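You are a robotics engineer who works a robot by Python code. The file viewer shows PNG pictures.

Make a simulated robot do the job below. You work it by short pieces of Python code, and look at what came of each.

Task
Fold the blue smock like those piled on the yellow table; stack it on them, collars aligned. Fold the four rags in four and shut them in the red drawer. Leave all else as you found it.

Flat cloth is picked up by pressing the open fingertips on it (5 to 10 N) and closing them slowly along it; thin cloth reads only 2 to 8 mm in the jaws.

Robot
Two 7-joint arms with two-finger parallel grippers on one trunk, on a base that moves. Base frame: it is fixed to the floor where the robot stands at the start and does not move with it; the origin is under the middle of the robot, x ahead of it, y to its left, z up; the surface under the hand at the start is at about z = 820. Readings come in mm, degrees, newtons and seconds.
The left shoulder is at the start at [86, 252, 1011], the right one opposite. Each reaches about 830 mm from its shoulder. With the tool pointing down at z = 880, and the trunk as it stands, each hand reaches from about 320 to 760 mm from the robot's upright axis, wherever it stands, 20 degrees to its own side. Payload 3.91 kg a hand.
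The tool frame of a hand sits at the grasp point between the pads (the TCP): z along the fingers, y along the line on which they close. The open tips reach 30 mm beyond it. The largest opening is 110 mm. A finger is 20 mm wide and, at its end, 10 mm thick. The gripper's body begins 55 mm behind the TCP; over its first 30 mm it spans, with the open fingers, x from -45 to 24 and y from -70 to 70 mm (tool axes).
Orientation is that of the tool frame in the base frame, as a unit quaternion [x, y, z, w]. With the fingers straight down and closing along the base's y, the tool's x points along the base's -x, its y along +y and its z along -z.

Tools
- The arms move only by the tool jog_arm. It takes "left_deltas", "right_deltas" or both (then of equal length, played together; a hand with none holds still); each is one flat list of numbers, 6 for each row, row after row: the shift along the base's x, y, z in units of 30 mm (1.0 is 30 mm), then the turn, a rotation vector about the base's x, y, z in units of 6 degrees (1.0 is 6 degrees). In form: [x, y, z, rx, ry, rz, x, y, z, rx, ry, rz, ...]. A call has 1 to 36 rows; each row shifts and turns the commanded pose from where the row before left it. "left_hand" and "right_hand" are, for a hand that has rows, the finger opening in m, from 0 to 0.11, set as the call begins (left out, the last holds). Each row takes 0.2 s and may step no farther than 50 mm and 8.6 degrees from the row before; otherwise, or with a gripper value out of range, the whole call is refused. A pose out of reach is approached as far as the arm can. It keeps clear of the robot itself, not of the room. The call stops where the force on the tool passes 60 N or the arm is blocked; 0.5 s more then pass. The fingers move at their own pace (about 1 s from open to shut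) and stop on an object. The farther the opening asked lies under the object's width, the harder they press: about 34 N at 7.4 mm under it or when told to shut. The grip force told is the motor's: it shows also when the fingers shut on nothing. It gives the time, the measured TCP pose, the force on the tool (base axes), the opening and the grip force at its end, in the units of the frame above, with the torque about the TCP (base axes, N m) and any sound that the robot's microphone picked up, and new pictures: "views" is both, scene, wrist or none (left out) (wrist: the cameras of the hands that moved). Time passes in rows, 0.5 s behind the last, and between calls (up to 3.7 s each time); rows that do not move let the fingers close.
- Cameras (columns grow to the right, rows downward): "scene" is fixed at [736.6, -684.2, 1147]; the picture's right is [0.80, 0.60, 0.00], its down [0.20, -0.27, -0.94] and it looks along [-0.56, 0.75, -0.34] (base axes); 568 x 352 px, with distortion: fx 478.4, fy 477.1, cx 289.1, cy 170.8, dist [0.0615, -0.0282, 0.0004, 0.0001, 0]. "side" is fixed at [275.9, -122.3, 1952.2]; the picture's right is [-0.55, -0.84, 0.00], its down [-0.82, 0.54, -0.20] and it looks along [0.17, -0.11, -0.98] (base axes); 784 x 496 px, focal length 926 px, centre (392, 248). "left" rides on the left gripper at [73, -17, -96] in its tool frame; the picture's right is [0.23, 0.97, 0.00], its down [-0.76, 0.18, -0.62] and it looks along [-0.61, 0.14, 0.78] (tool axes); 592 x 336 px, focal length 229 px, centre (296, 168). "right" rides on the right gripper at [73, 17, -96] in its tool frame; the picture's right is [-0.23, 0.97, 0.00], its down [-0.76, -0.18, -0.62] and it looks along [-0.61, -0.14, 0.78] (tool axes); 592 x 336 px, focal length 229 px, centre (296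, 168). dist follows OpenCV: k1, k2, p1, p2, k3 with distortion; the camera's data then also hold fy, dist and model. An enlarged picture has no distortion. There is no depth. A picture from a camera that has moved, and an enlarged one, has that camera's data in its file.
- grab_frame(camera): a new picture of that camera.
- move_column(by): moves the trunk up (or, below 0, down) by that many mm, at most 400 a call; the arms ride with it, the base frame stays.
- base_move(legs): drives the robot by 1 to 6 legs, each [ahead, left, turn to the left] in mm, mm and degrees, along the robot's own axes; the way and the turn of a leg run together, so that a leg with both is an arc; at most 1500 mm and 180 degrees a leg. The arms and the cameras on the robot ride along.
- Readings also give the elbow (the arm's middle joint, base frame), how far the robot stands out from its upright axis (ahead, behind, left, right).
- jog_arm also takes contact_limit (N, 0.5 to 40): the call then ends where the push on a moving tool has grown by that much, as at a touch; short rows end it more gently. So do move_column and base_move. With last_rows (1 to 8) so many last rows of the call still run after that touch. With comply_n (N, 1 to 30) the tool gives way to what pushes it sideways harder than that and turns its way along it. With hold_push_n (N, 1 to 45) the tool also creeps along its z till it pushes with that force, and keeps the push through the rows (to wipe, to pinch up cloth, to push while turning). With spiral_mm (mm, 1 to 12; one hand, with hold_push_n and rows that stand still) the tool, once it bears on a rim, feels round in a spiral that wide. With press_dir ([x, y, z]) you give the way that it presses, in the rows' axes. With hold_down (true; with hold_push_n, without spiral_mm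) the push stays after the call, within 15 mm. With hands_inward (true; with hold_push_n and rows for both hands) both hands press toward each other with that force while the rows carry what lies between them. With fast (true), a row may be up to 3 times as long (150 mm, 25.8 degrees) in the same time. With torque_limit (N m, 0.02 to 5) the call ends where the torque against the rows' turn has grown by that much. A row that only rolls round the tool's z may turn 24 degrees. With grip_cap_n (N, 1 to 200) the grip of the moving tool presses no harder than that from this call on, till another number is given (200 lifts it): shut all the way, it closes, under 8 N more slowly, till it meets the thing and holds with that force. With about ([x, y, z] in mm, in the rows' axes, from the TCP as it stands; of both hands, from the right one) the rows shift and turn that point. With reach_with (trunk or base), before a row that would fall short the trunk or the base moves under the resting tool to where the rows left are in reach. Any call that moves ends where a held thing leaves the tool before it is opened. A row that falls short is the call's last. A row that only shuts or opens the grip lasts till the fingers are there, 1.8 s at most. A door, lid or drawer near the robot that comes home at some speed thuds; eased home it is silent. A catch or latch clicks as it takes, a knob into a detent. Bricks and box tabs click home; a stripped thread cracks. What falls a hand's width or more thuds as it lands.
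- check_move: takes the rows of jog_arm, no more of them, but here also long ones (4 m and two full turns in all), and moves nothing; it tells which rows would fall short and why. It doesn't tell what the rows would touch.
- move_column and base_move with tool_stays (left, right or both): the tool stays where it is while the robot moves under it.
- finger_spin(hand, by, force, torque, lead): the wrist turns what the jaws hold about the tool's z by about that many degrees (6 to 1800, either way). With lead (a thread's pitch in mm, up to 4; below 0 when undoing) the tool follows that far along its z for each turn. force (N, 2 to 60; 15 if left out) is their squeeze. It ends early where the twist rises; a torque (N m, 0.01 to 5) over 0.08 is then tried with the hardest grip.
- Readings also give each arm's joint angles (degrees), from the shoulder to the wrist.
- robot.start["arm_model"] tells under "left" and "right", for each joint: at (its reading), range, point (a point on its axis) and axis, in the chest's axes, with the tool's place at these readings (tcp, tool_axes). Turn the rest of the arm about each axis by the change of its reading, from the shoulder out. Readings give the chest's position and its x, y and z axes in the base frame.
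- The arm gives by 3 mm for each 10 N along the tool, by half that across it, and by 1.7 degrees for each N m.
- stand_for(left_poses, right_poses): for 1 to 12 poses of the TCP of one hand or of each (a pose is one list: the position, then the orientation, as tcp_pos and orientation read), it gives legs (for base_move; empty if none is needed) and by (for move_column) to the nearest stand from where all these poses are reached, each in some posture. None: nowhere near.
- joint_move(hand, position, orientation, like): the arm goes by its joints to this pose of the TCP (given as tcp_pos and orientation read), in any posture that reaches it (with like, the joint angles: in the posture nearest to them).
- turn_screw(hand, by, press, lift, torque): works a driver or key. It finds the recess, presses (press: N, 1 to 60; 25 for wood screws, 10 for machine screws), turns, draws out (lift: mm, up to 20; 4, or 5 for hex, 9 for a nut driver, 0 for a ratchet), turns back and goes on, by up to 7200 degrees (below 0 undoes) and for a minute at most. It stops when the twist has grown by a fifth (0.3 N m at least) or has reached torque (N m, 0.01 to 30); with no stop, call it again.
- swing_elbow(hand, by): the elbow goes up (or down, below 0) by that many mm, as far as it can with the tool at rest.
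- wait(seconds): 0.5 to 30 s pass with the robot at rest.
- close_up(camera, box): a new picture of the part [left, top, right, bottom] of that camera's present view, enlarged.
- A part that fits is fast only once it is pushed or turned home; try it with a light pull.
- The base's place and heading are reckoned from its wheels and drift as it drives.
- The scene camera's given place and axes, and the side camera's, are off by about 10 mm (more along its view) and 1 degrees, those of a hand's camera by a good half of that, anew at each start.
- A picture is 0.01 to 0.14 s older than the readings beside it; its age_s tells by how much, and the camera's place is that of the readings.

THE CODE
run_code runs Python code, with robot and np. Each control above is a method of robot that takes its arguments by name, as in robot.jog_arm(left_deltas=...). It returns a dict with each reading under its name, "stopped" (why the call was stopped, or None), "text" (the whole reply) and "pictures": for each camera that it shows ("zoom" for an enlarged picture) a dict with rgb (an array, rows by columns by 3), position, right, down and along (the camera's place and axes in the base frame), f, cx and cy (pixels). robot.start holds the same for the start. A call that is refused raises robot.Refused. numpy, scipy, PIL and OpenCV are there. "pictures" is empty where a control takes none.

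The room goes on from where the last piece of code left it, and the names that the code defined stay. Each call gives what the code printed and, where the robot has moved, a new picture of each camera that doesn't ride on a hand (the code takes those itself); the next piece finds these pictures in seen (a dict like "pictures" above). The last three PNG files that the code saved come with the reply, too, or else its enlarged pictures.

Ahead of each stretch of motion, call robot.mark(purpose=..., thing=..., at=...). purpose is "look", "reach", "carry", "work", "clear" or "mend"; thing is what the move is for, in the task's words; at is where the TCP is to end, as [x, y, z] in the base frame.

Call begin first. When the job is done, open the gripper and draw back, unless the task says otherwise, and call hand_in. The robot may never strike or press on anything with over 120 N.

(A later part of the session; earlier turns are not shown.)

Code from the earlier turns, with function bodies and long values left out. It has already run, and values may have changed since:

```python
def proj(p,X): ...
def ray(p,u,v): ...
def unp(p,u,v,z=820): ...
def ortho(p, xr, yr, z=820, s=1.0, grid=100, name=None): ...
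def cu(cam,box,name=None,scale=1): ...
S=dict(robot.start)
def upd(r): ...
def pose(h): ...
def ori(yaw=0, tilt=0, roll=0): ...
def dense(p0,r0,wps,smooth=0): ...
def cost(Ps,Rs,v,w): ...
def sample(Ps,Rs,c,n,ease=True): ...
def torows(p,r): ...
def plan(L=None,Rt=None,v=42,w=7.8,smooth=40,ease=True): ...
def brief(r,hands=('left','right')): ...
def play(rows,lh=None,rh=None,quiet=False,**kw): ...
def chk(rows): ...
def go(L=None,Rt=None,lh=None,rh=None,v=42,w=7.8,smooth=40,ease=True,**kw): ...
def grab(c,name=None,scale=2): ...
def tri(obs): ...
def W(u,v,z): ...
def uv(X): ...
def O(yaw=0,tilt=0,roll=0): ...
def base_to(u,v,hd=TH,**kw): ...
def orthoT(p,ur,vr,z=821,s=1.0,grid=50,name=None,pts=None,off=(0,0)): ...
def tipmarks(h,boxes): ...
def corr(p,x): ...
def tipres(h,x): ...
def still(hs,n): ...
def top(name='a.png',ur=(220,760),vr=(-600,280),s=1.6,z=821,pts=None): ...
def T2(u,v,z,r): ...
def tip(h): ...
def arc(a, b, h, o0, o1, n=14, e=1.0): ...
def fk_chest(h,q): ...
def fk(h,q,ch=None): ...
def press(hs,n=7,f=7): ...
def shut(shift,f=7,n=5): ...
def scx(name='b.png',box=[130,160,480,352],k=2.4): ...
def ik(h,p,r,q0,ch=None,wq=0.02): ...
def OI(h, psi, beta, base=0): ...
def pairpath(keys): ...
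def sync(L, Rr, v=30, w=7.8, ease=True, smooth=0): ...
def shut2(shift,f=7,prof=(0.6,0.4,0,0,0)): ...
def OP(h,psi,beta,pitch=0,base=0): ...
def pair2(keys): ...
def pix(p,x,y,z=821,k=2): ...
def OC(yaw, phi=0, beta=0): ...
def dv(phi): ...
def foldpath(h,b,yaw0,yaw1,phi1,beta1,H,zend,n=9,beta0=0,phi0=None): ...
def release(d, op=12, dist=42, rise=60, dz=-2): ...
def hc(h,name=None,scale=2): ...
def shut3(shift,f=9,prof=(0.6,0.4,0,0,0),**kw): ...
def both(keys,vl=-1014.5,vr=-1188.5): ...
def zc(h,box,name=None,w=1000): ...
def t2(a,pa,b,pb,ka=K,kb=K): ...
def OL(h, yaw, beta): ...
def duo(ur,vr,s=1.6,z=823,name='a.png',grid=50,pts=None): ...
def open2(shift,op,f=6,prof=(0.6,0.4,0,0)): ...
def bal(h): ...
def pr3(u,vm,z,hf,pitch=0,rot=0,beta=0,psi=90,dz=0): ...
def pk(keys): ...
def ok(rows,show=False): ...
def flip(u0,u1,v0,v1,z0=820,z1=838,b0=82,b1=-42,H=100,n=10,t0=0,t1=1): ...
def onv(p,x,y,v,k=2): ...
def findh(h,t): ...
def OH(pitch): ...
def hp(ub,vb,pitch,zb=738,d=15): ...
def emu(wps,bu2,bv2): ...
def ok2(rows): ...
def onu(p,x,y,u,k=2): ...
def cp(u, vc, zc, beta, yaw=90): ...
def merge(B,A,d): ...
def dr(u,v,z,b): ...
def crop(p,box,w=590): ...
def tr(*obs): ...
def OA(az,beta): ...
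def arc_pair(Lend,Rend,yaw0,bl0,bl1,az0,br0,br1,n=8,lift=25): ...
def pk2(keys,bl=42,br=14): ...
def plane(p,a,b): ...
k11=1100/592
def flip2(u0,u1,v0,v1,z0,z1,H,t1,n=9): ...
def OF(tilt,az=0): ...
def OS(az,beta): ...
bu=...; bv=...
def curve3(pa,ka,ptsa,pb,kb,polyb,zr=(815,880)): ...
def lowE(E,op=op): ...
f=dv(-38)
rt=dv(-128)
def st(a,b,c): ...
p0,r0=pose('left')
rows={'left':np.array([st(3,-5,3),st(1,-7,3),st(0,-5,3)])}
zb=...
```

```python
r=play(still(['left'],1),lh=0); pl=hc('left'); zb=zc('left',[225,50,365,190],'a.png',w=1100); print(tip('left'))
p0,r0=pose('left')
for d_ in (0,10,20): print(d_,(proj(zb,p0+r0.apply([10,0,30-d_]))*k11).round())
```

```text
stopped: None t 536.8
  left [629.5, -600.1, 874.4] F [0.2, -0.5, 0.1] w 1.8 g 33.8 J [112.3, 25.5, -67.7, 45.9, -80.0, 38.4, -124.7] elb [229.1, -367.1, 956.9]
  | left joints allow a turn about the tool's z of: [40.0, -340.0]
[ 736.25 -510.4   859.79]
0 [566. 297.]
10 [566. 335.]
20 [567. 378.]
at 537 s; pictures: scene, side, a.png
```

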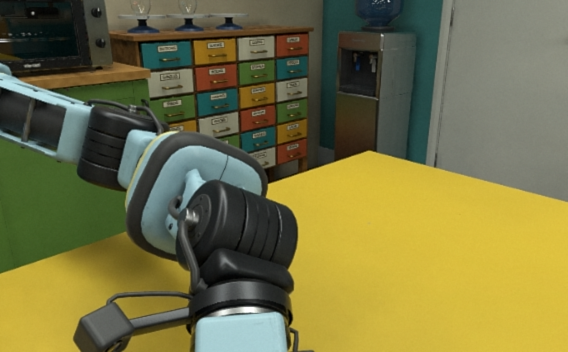

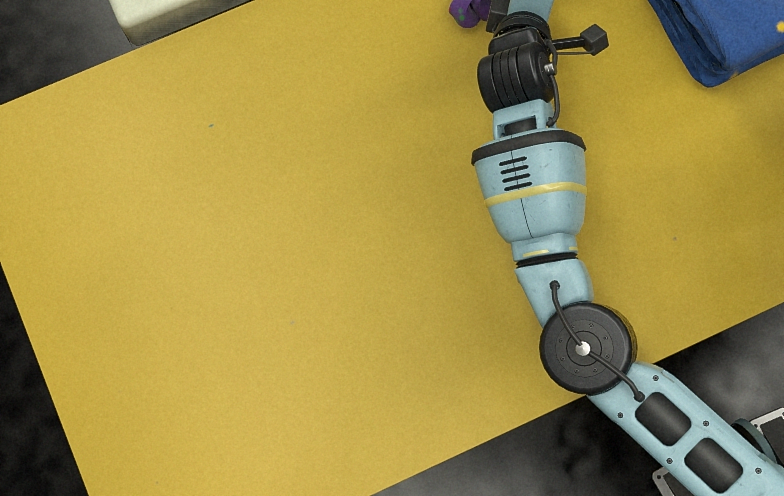

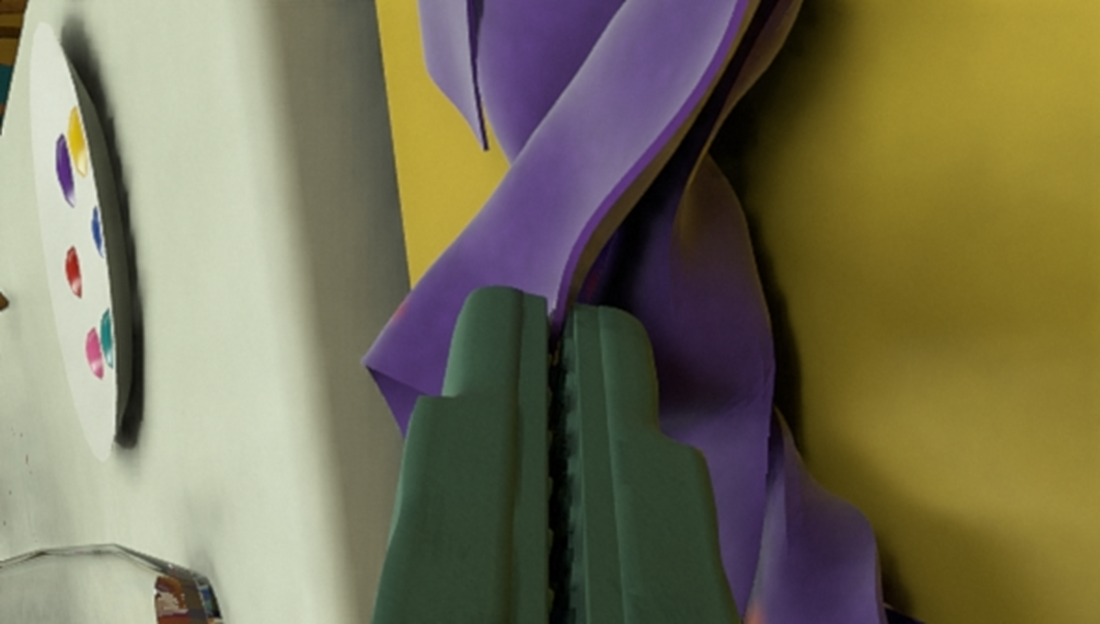

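```python
Lw=[T2(715,-490,950,OC(58,142,58)),T2(640,-450,1080,OC(85,150,52)),T2(500,-470,1150,OC(125,165,34)),T2(370,-560,1130,OC(152,170,10)),T2(bu+425,bv+102,1102,OC(165,0,0))]
Rw=[T2(300,-770,915,OC(-40,-95,40)),T2(bu+283+140,bv+1000-1140,935,OA(72,76))]
A=plan(L=Lw,v=34,w=7,smooth=40)['left']; B=plan(Rt=Rw,v=30,w=7)['right']
rows=merge(A,B,2); print(len(A),len(B),ok2(rows))
```

```text
22 18 OK
at 537 s; pictures: scene, side
```

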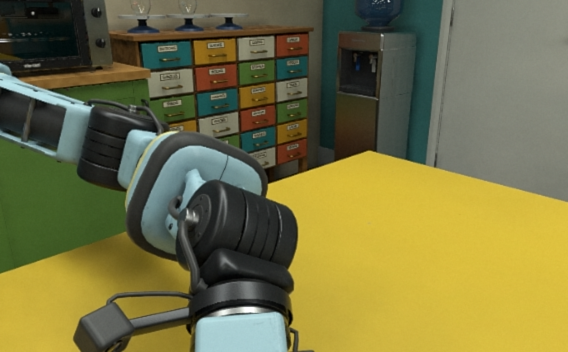

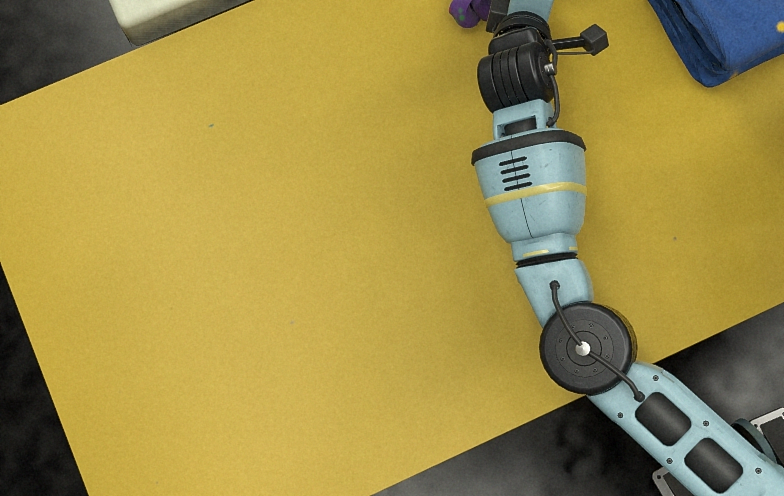

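```python
robot.mark(purpose='carry',thing='purple rag',at=[float(x) for x in T2(142,-898,1102,OC(165,0,0))[0]])
r=play(rows,rh=44)
if not r['stopped'] and r['left_gripper_width']>0.8:
    pr=hc('right','c.png')
    base_to(-283,-1000); bu,bv=uv(list(S['robot x, y, heading'][:2])+[0])[:2]
pl=hc('left','a.png'); pr=hc('right','b.png'); print(tip('left'),tip('right'))
```

```text
stopped: None t 541.8
  left [217.2, -633.9, 1131.5] F [0.3, -0.2, -0.2] w 1.8 g 33.6 J [161.5, 26.5, -82.2, 94.3, -53.7, 109.7, 61.6] elb [170.0, -354.0, 1202.9]
  right [165.1, -898.9, 942.3] F [-0.6, 2.3, -0.8] w 44.2 g 0.0 J [61.6, 74.8, -27.0, 138.4, -63.1, 29.7, -36.1] elb [-152.1, -1259.1, 937.0]
  | left joints allow a turn about the tool's z of: [80.0, -110.0] | right joints allow a turn about the tool's z of: [220.0, -150.0]
stopped: None t 546.6
  left [-2.2, -917.0, 1132.3] F [0.3, -0.5, -0.2] w 1.8 g 33.8 J [161.6, 26.5, -82.2, 94.2, -53.8, 109.7, 61.5] elb [-46.7, -636.1, 1202.8]
  right [-54.8, -1181.2, 942.3] F [-0.8, 2.1, -0.7] w 44.2 g 0.0 J [61.6, 74.8, -27.0, 138.4, -63.1, 29.7, -36.2] elb [-372.9, -1538.9, 937.1]
[-433.0, -951.5, -9.0] [ -278.82 -1007.52     0.  ] [520.0, 320.0, 440.0, 650.0]
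[ 141.35 -905.82 1102.3 ] [  139.84 -1147.57   935.19]
at 549 s; pictures: scene, side, c.png, a.png, b.png
```

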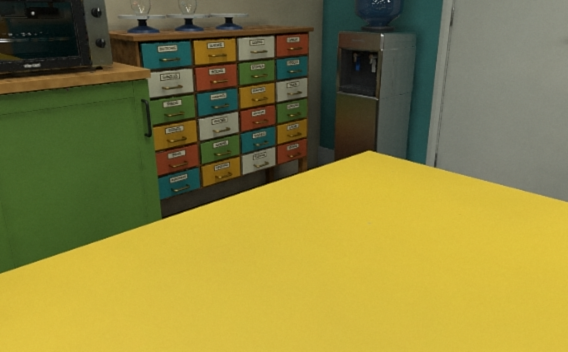

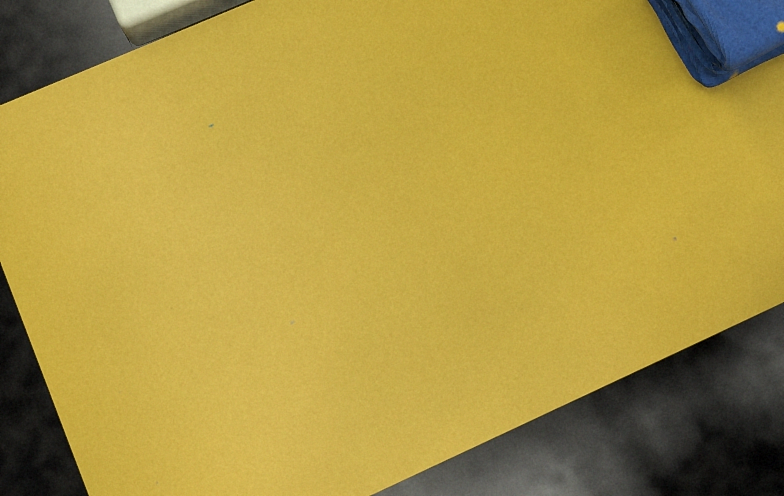

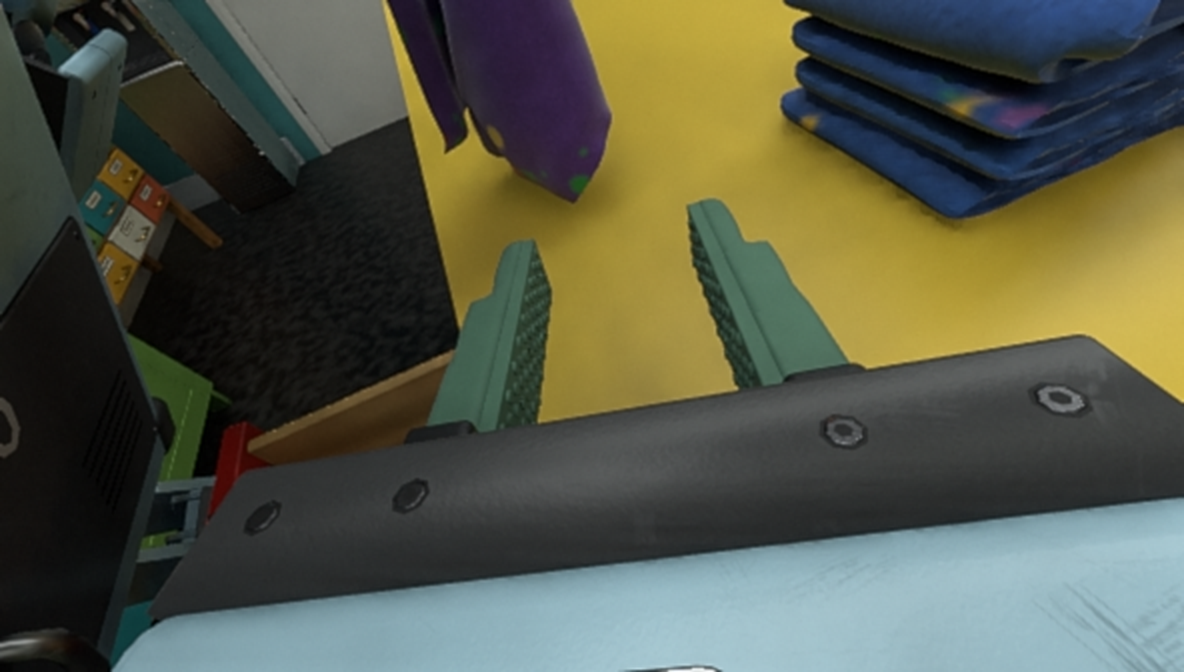

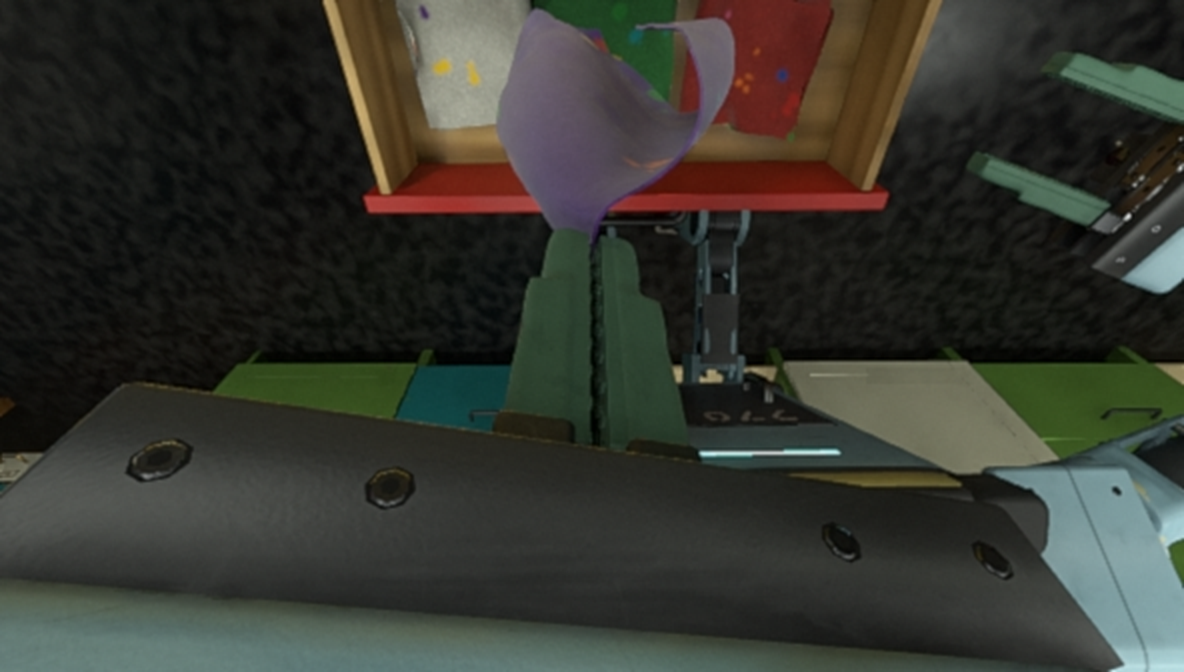

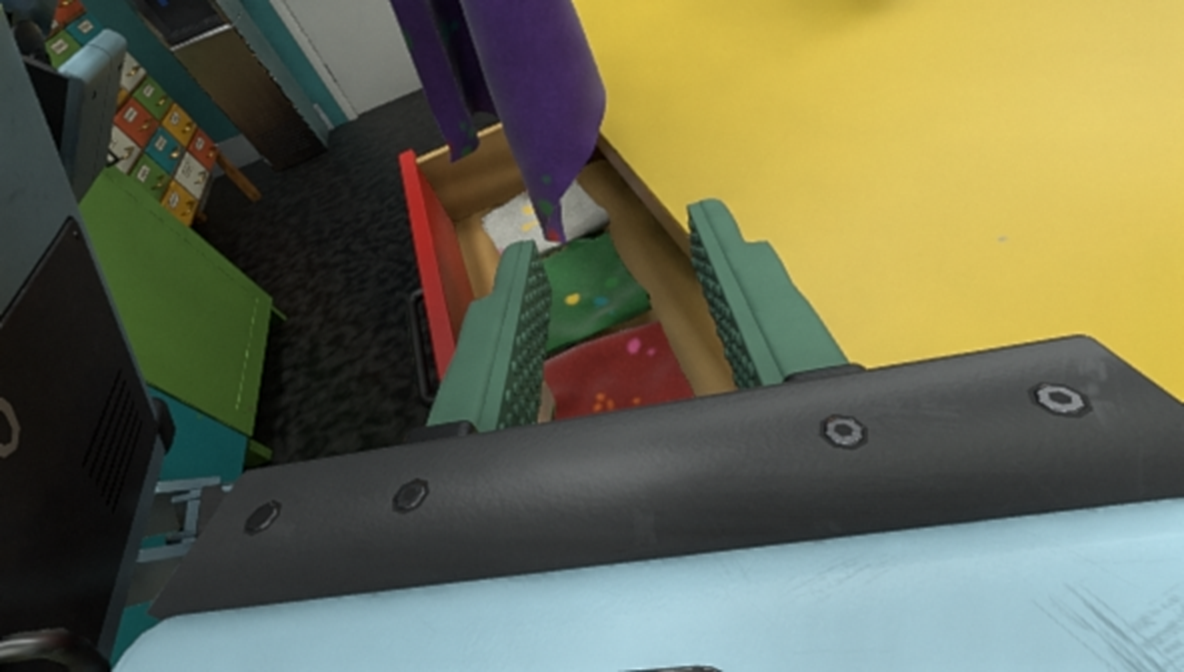

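```python
za=zc('right',[170,0,330,130],'a.png',w=1100); zb=zc('left',[235,0,385,130],'b.png',w=1100)
print(uv(pl['position']),uv(pr['position']))
g=tip('left')
for z in (860,880,900,920): 
    q=pix(pl,637,28,z); print(z,q.round(),np.linalg.norm(np.r_[q,z]-g).round(),(proj(za,W(*q,z))*k11).round())
for v in (-960,-930,-900,-870,-840):
    q=onv(pr,452,160,v); print(q,np.linalg.norm(q-g).round())
```

```text
[ 210.54 -907.58 1220.96] [  116.19 -1248.45  1029.28]
860 [ 179. -934.] 247.0 [710. 325.]
880 [ 181. -933.] 227.0 [695. 256.]
900 [ 182. -931.] 208.0 [679. 180.]
920 [ 184. -930.] 189.0 [661.  97.]
[  98.9 -960.   889.4] 224.0
[  97.1 -930.   874.9] 233.0
[  95.3 -900.   860.3] 246.0
[  93.5 -870.   845.8] 263.0
[  91.7 -840.   831.2] 283.0
at 553 s; pictures: a.png, b.png
```

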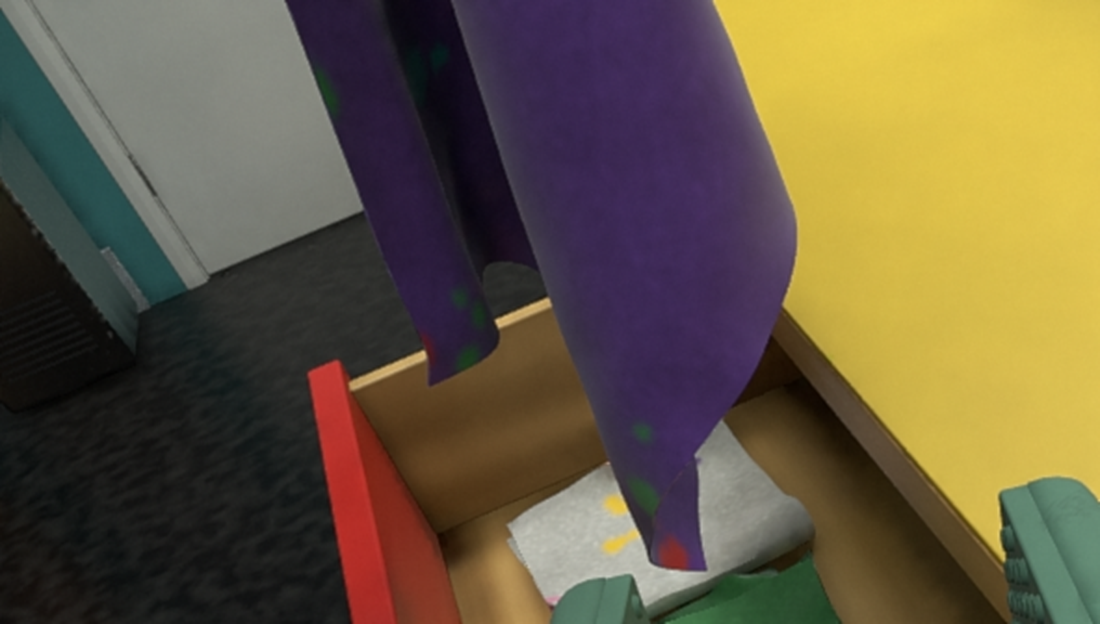

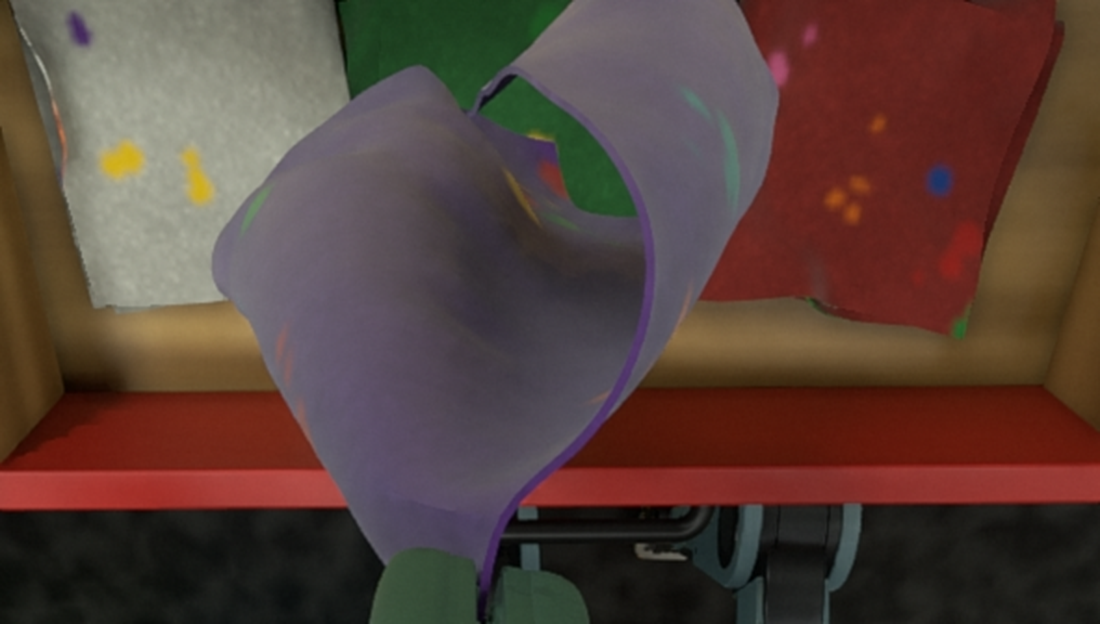

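```python
for yaw,tl in [(-20,45),(-10,50),(-30,40)]:
    Lw=[T2(146,-895,1112,OC(75,170,25)),T2(150,-890,1118,O(yaw,tl))]
    rows=plan(L=Lw,v=20,w=7.5,smooth=0); print(yaw,tl,len(rows['left']),ok2(rows))
print(uv(O(-20,45).apply([0,0,1])),uv(O(-20,45).apply([1,0,0])))
pl=hc('left','a.png')
```

```text
-20 45 27 left hand would fall short: row 11, 12, 13, 14, 15, 16, 17, 18, 19, 20, 21, 22, 23, 24, 25, 26, 27 (row 11: the arm would meet the robot's body; short by 1.0 mm and 7.0 d
-10 50 26 left hand would fall short: row 11, 12, 13, 14, 15, 16, 17, 18, 19, 20, 21, 22, 23, 24, 25, 26 (row 11: the arm would meet the robot's body; short by 1.0 mm and 7.0 degre
-30 40 28 left hand would fall short: row 11, 12, 13, 14, 15, 16, 17, 18, 19, 20, 21, 22, 23, 24, 25, 26, 27, 28 (row 11: the arm would meet the robot's body; short by 1.0 mm and 7
[ 0.66 -0.24 -0.71] [-0.66  0.24 -0.71]
at 553 s; pictures: scene, side, a.png
```

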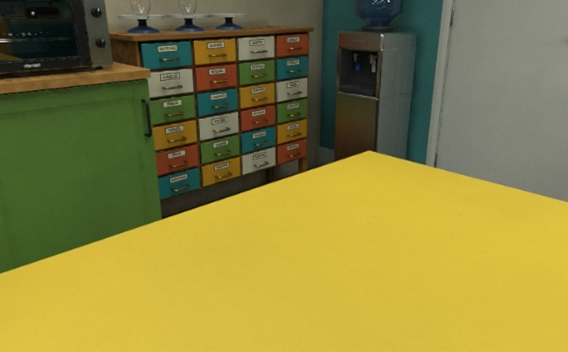

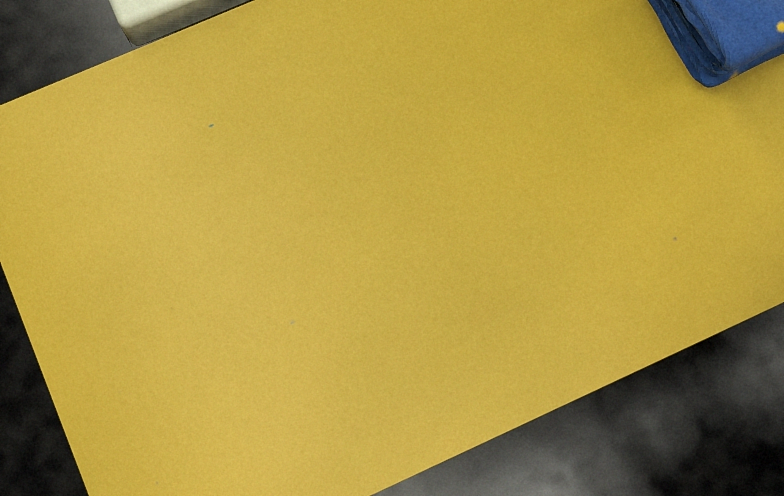

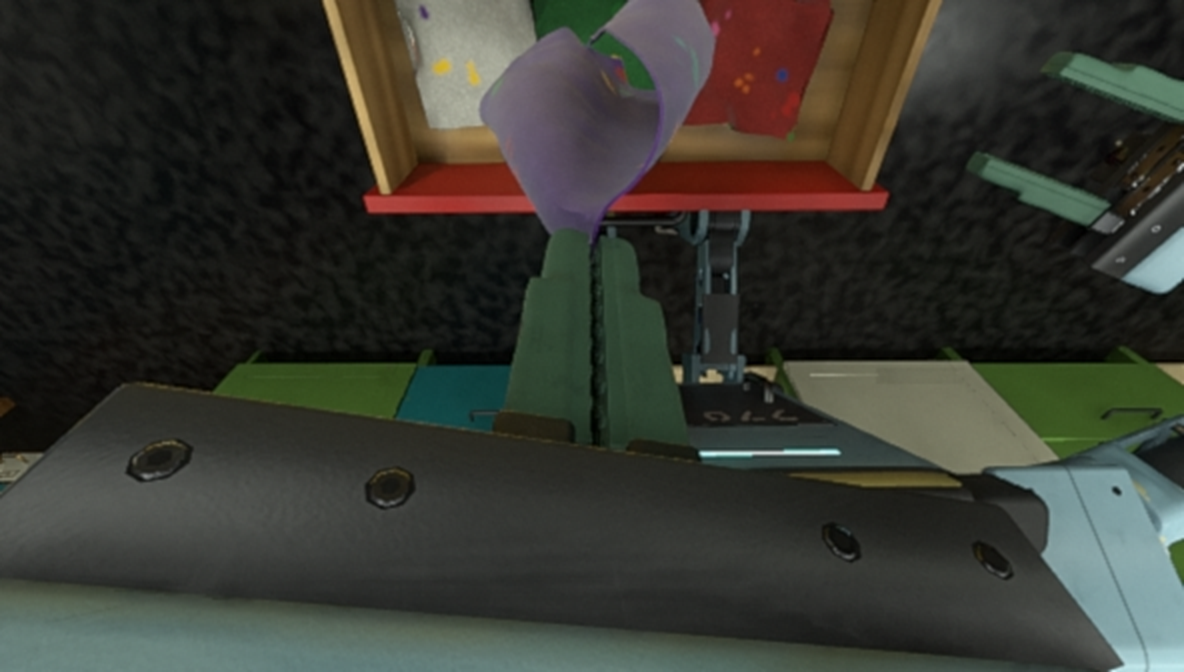

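```python
for (u,v,z),yaw,tl in [((240,-860,1170),-25,50),((200,-820,1170),-25,50),((280,-900,1170),-25,50),((150,-800,1110),-30,45),((260,-930,1170),-35,55)]:
    g=tip('left'); m=(g+np.array([u,v,z]))/2
    Lw=[T2(m[0]+15,m[1]+15,m[2]+10,OC(110,140,25)),T2(u,v,z,OC(45,150,42)),T2(u,v,z,O(yaw,tl))]
    rows=plan(L=Lw,v=20,w=7.8,smooth=0); print(u,v,z,yaw,tl,len(rows['left']),ok2(rows))
```

```text
240 -860 1170 -25 50 27 OK
200 -820 1170 -25 50 27 OK
280 -900 1170 -25 50 27 OK
150 -800 1110 -30 45 28 OK
260 -930 1170 -35 55 28 OK
at 553 s; pictures: scene, side
```

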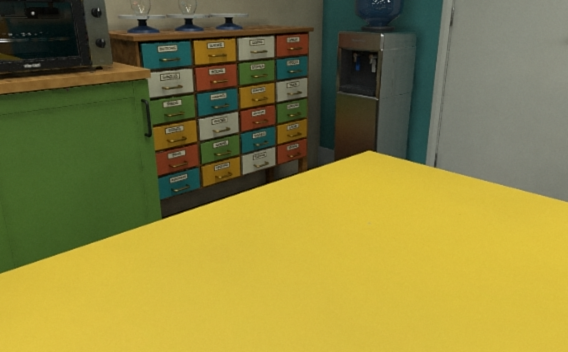

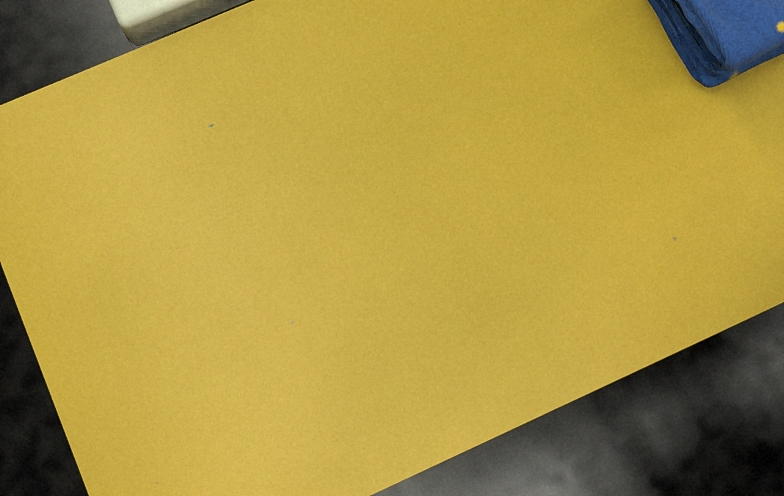

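```python
u,v,z,yaw,tl=245,-900,1166,-25,46
g=tip('left'); m=(g+np.array([u,v,z]))/2
Lw=[T2(m[0]+15,m[1]+20,m[2]+15,OC(110,140,25)),T2(u,v+10,z,OC(45,150,40)),T2(u,v,z,O(yaw,tl))]
A=plan(L=Lw,v=20,w=7.8,smooth=0)['left']; B=plan(Rt=[T2(175,-1135,990,OA(78,80))],v=10,w=4)['right']
rows=merge(A,B,len(A)-len(B)-2)
if ok(rows):
    robot.mark(purpose='work',thing='purple rag',at=[float(x) for x in Lw[-1][0]])
    r=play(rows); print(tip('left'),tip('right'))
```

```text
stopped: None t 559.2
  left [84.5, -913.2, 1186.0] F [0.0, -0.3, -0.1] w 1.8 g 33.4 J [150.4, 37.0, -64.1, 106.6, -92.4, 92.0, -131.9] elb [-37.2, -578.8, 1148.1]
  right [-14.7, -1174.5, 995.9] F [-0.6, 2.3, -0.6] w 44.2 g 0.1 J [75.2, 61.8, -27.9, 127.6, -59.0, 43.4, -35.4] elb [-307.9, -1518.0, 902.9]
  | left joints allow a turn about the tool's z of: [40.0, -300.0] | right joints allow a turn about the tool's z of: [270.0, -150.0]
[ 245.88 -897.83 1165.15] [  175.38 -1133.45   990.66]
at 560 s; pictures: scene, side
```

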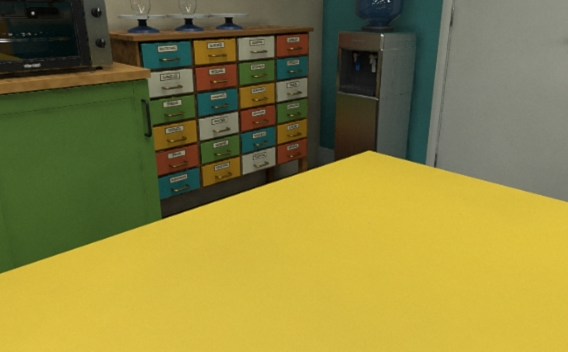

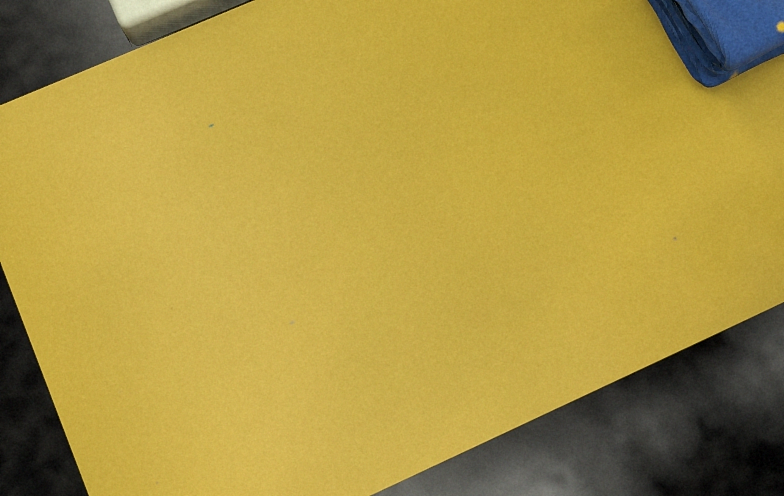

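```python
pl=hc('left','a.png'); pr=hc('right','b.png'); za=zc('right',[200,0,400,150],'c.png',w=1100)
```

```text
at 565 s; pictures: a.png, b.png, c.png
```

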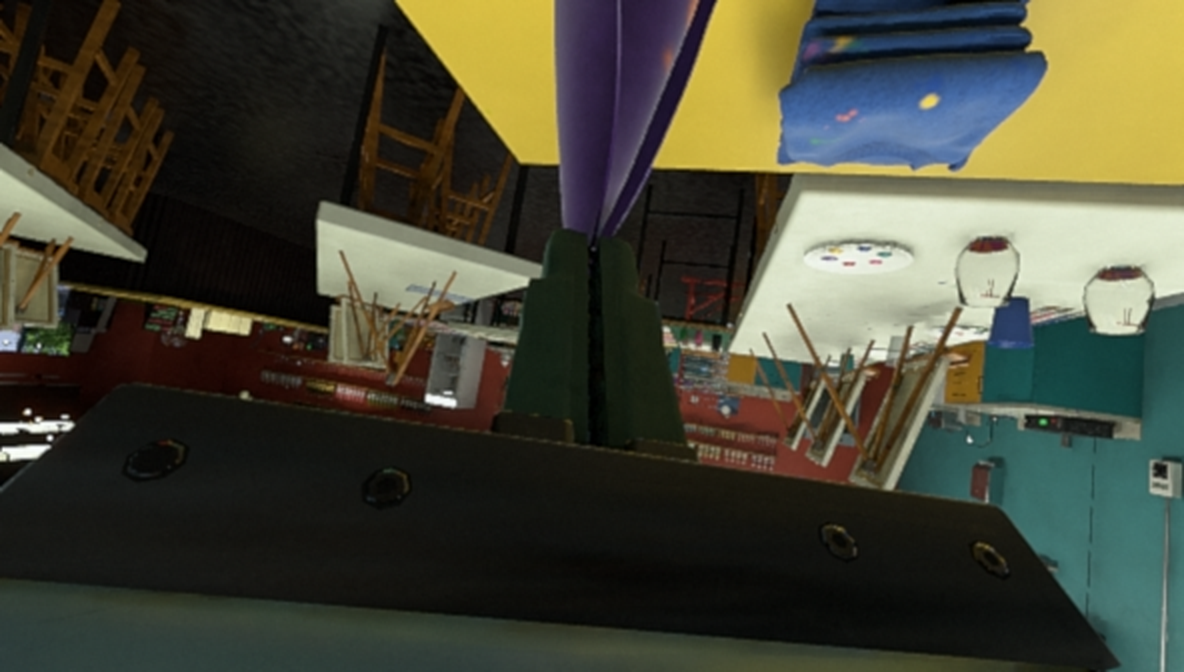

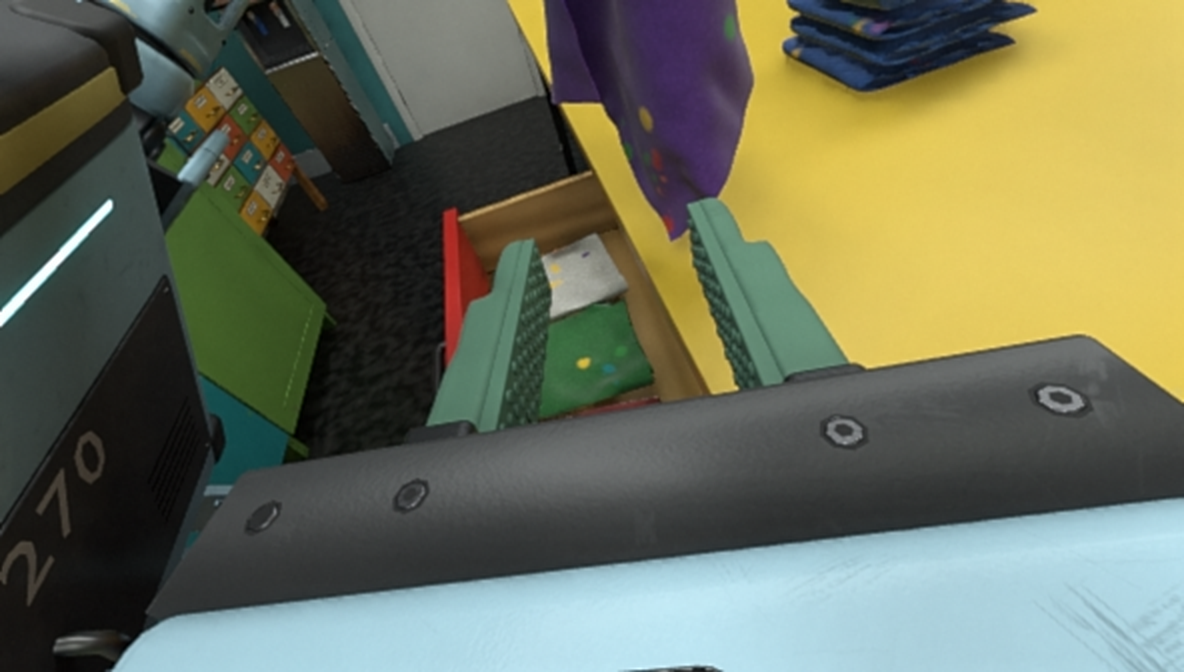

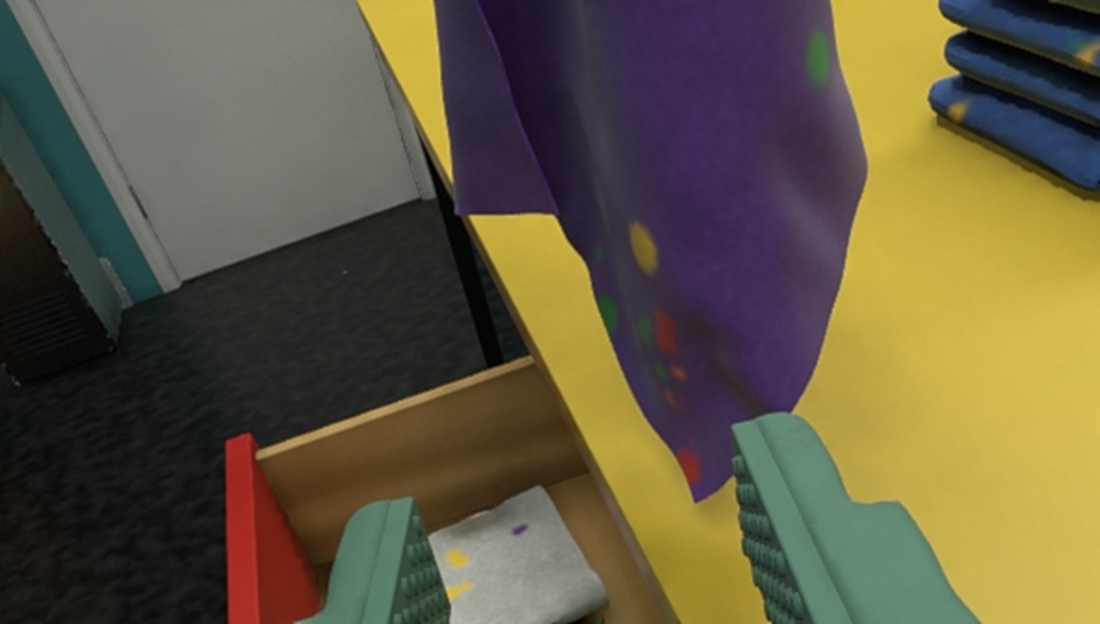

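```python
g=tip('left'); print(uv(pr['position']))
for v in range(-960,-840,20):
    q=onv(za,557,213,v,k11); print(q,np.linalg.norm(q-g).round(),'| fold',onv(za,458,215,v,k11),'| ridge',onv(za,600,200,v,k11),'| hem top',onv(za,478,0,v,k11))
zb=zc('left',[250,0,380,130],'a.png',w=900); z2=zc('right',[265,0,335,70],'b.png',w=1100)
```

```text
[  161.24 -1244.01  1077.7 ]
[ 214.  -960.   961.1] 216.0 | fold [ 186.1 -960.   969.9] | ridge [ 227.1 -960.   960.3] | hem top [ 205.7 -960.  1016.2]
[ 217.7 -940.   952.8] 218.0 | fold [ 187.8 -940.   962.3] | ridge [ 231.8 -940.   952.1] | hem top [ 208.9 -940.  1011.9]
[ 221.4 -920.   944.6] 223.0 | fold [ 189.6 -920.   954.8] | ridge [ 236.4 -920.   943.8] | hem top [ 212.  -920.  1007.6]
[ 225.1 -900.   936.4] 230.0 | fold [ 191.3 -900.   947.2] | ridge [ 241.  -900.   935.6] | hem top [ 215.1 -900.  1003.2]
[ 228.8 -880.   928.2] 238.0 | fold [ 193.1 -880.   939.6] | ridge [ 245.7 -880.   927.3] | hem top [ 218.3 -880.   998.9]
[ 232.5 -860.   920. ] 248.0 | fold [ 194.8 -860.   932. ] | ridge [ 250.3 -860.   919. ] | hem top [ 221.4 -860.   994.6]
at 565 s; pictures: a.png, b.png
```

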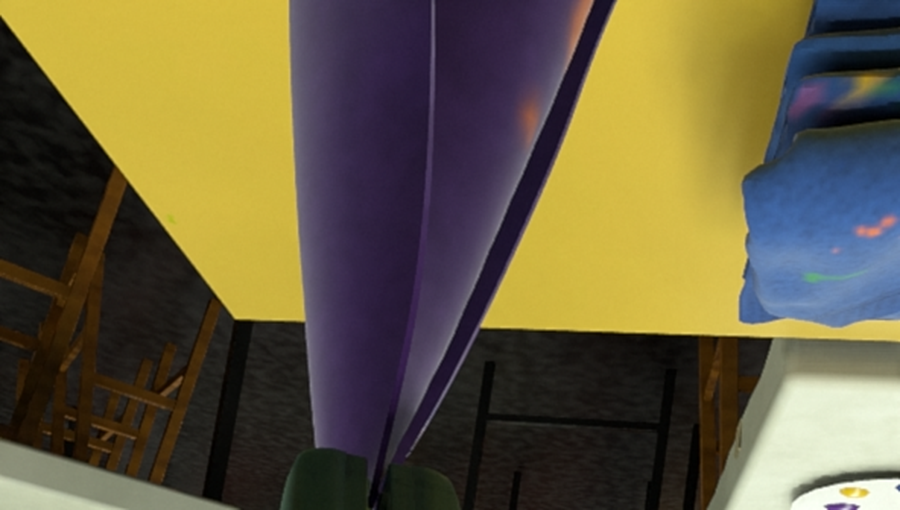

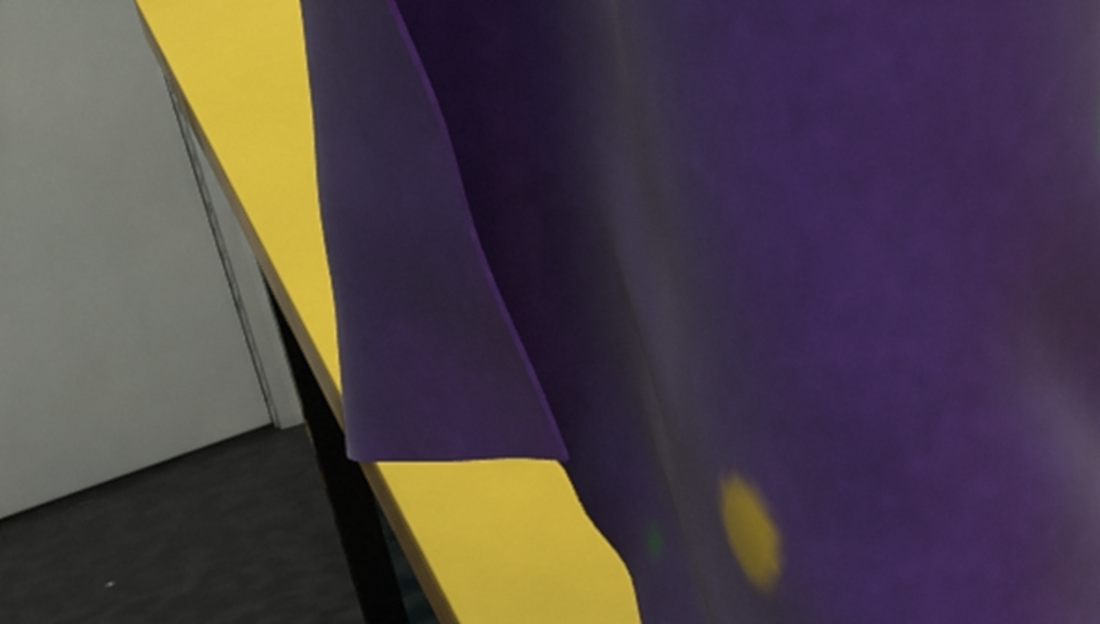

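```python
Rw=[T2(208,-968,952,OA(93,84))]
rows=plan(Rt=Rw,v=26,w=6)
if ok(rows):
    robot.mark(purpose='reach',thing='purple rag',at=[float(x) for x in Rw[-1][0]])
    r=play(rows,rh=50); zprev=za; pr=hc('right','a.png'); za=zc('right',[210,0,410,150],'b.png',w=1100); print(tip('right'))
```

```text
stopped: None t 567.0
  right [50.7, -1018.4, 955.2] F [0.2, 2.2, -0.3] w 50.2 g 0.0 J [85.5, 29.6, -45.4, 108.5, -68.7, 48.4, -42.8] elb [-171.8, -1397.1, 840.9]
  | right joints allow a turn about the tool's z of: [320.0, -130.0]
[ 207.85 -968.14  952.  ]
at 567 s; pictures: scene, side, a.png, b.png
```

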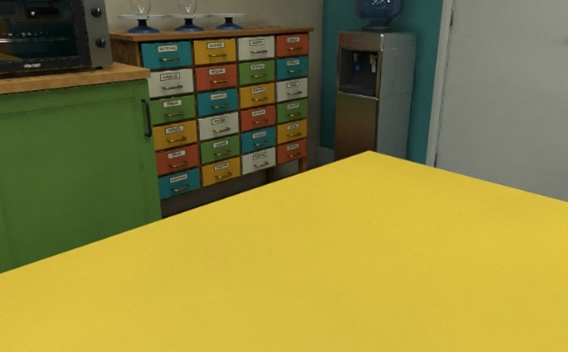

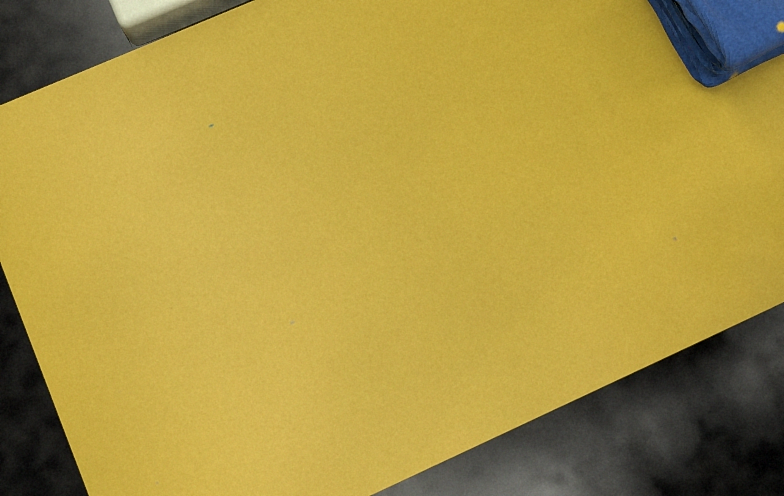

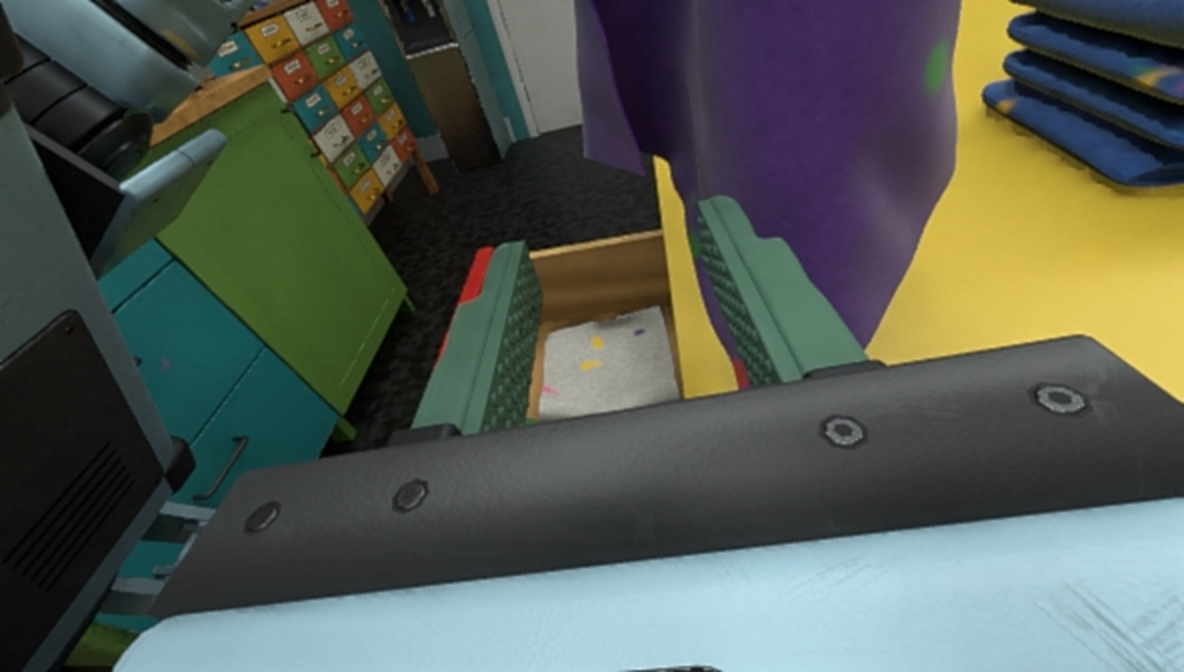

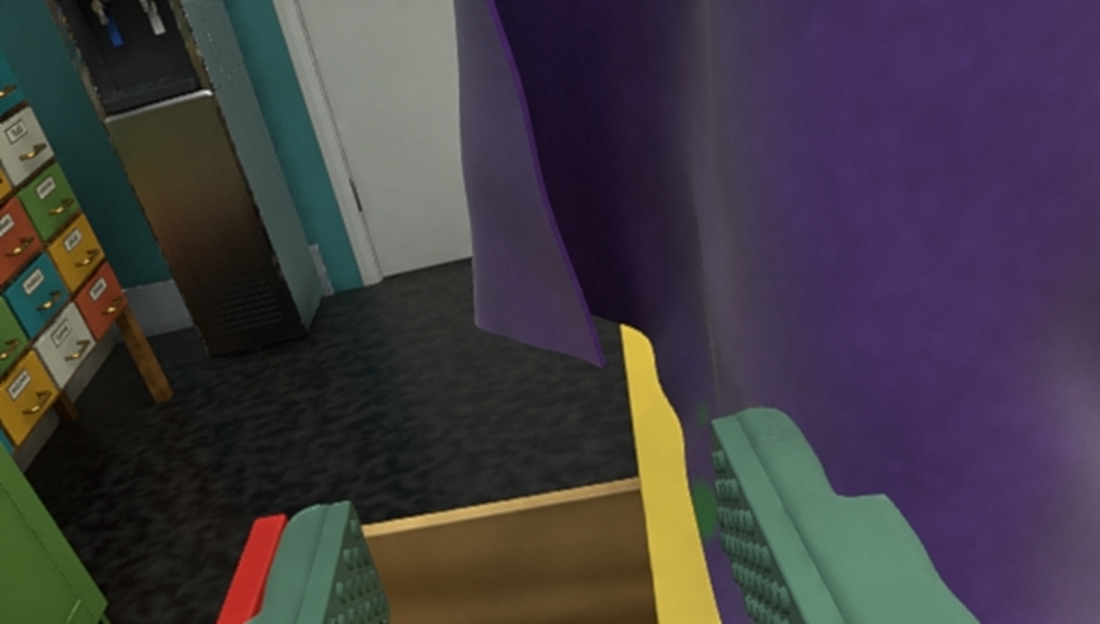

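```python
p0,r0=pose('right')
X,e=t2(zprev,(557,213),za,(603,365),k11,k11); print(X,e,(r0.inv().apply(W(*X)-p0)-[0,0,30]).round(1),np.linalg.norm(X-g).round())
print('green',t2(zprev,(818,58),pr,(936,70),k11,2),'green2',t2(zprev,(606,315),za,(704,512),k11,k11))
print('lower hem'); _=curve3(za,k11,[(580,357),(550,346),(520,338),(490,329)],zprev,k11,[(557,213),(510,214),(458,215)],zr=(915,965))
print('upper hem'); _=curve3(za,k11,[(585,310),(560,245),(540,170),(520,80)],zprev,k11,[(557,213),(535,160),(515,105),(500,55),(478,0)],zr=(925,1030))
```

```text
[ 220.7 -918.6  946.1] 4.2 [-0.7 15.4 49.2] 221.0
green (array([ 312.1, -923.9,  964.4]), 2.0) green2 (array([ 239.1, -880. ,  884. ]), 1.7)
lower hem
(580, 357) [ 214.8 -884.1  934. ] 0.3
(550, 346) [ 207.9 -869.3  931. ] 0.3
(520, 338) [ 200.5 -859.5  930. ] 0.0
(490, 329) [ 194.1 -861.1  934.5] 5.8
upper hem
(585, 310) [ 218.5 -920.9  960. ] 0.5
(560, 245) [ 216.3 -923.5  972.5] 0.5
(540, 170) [ 215.2 -921.5  983.5] 0.3
(520, 80) [ 214.5 -917.1  995. ] 0.5
at 567 s; pictures: none, as the robot has not moved
```

```python
tgt=p0+r0.apply([8,10,66])
robot.mark(purpose='reach',thing='purple rag',at=[float(x) for x in tgt])
r=go(Rt=[(tgt,r0)],v=18,rh=32)
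zprev=za; pr=hc('right'); za=zc('right',[210,20,410,170],'a.png',w=1100)
```

```text
stopped: None t 568.5
  right [67.7, -953.5, 956.0] F [0.4, 2.0, 0.1] w 32.2 g 0.2 J [89.6, 20.7, -51.0, 103.0, -75.3, 44.6, -39.3] elb [-137.1, -1351.0, 846.1]
  | right joints allow a turn about the tool's z of: [320.0, -130.0]
at 570 s; pictures: scene, side, a.png
```

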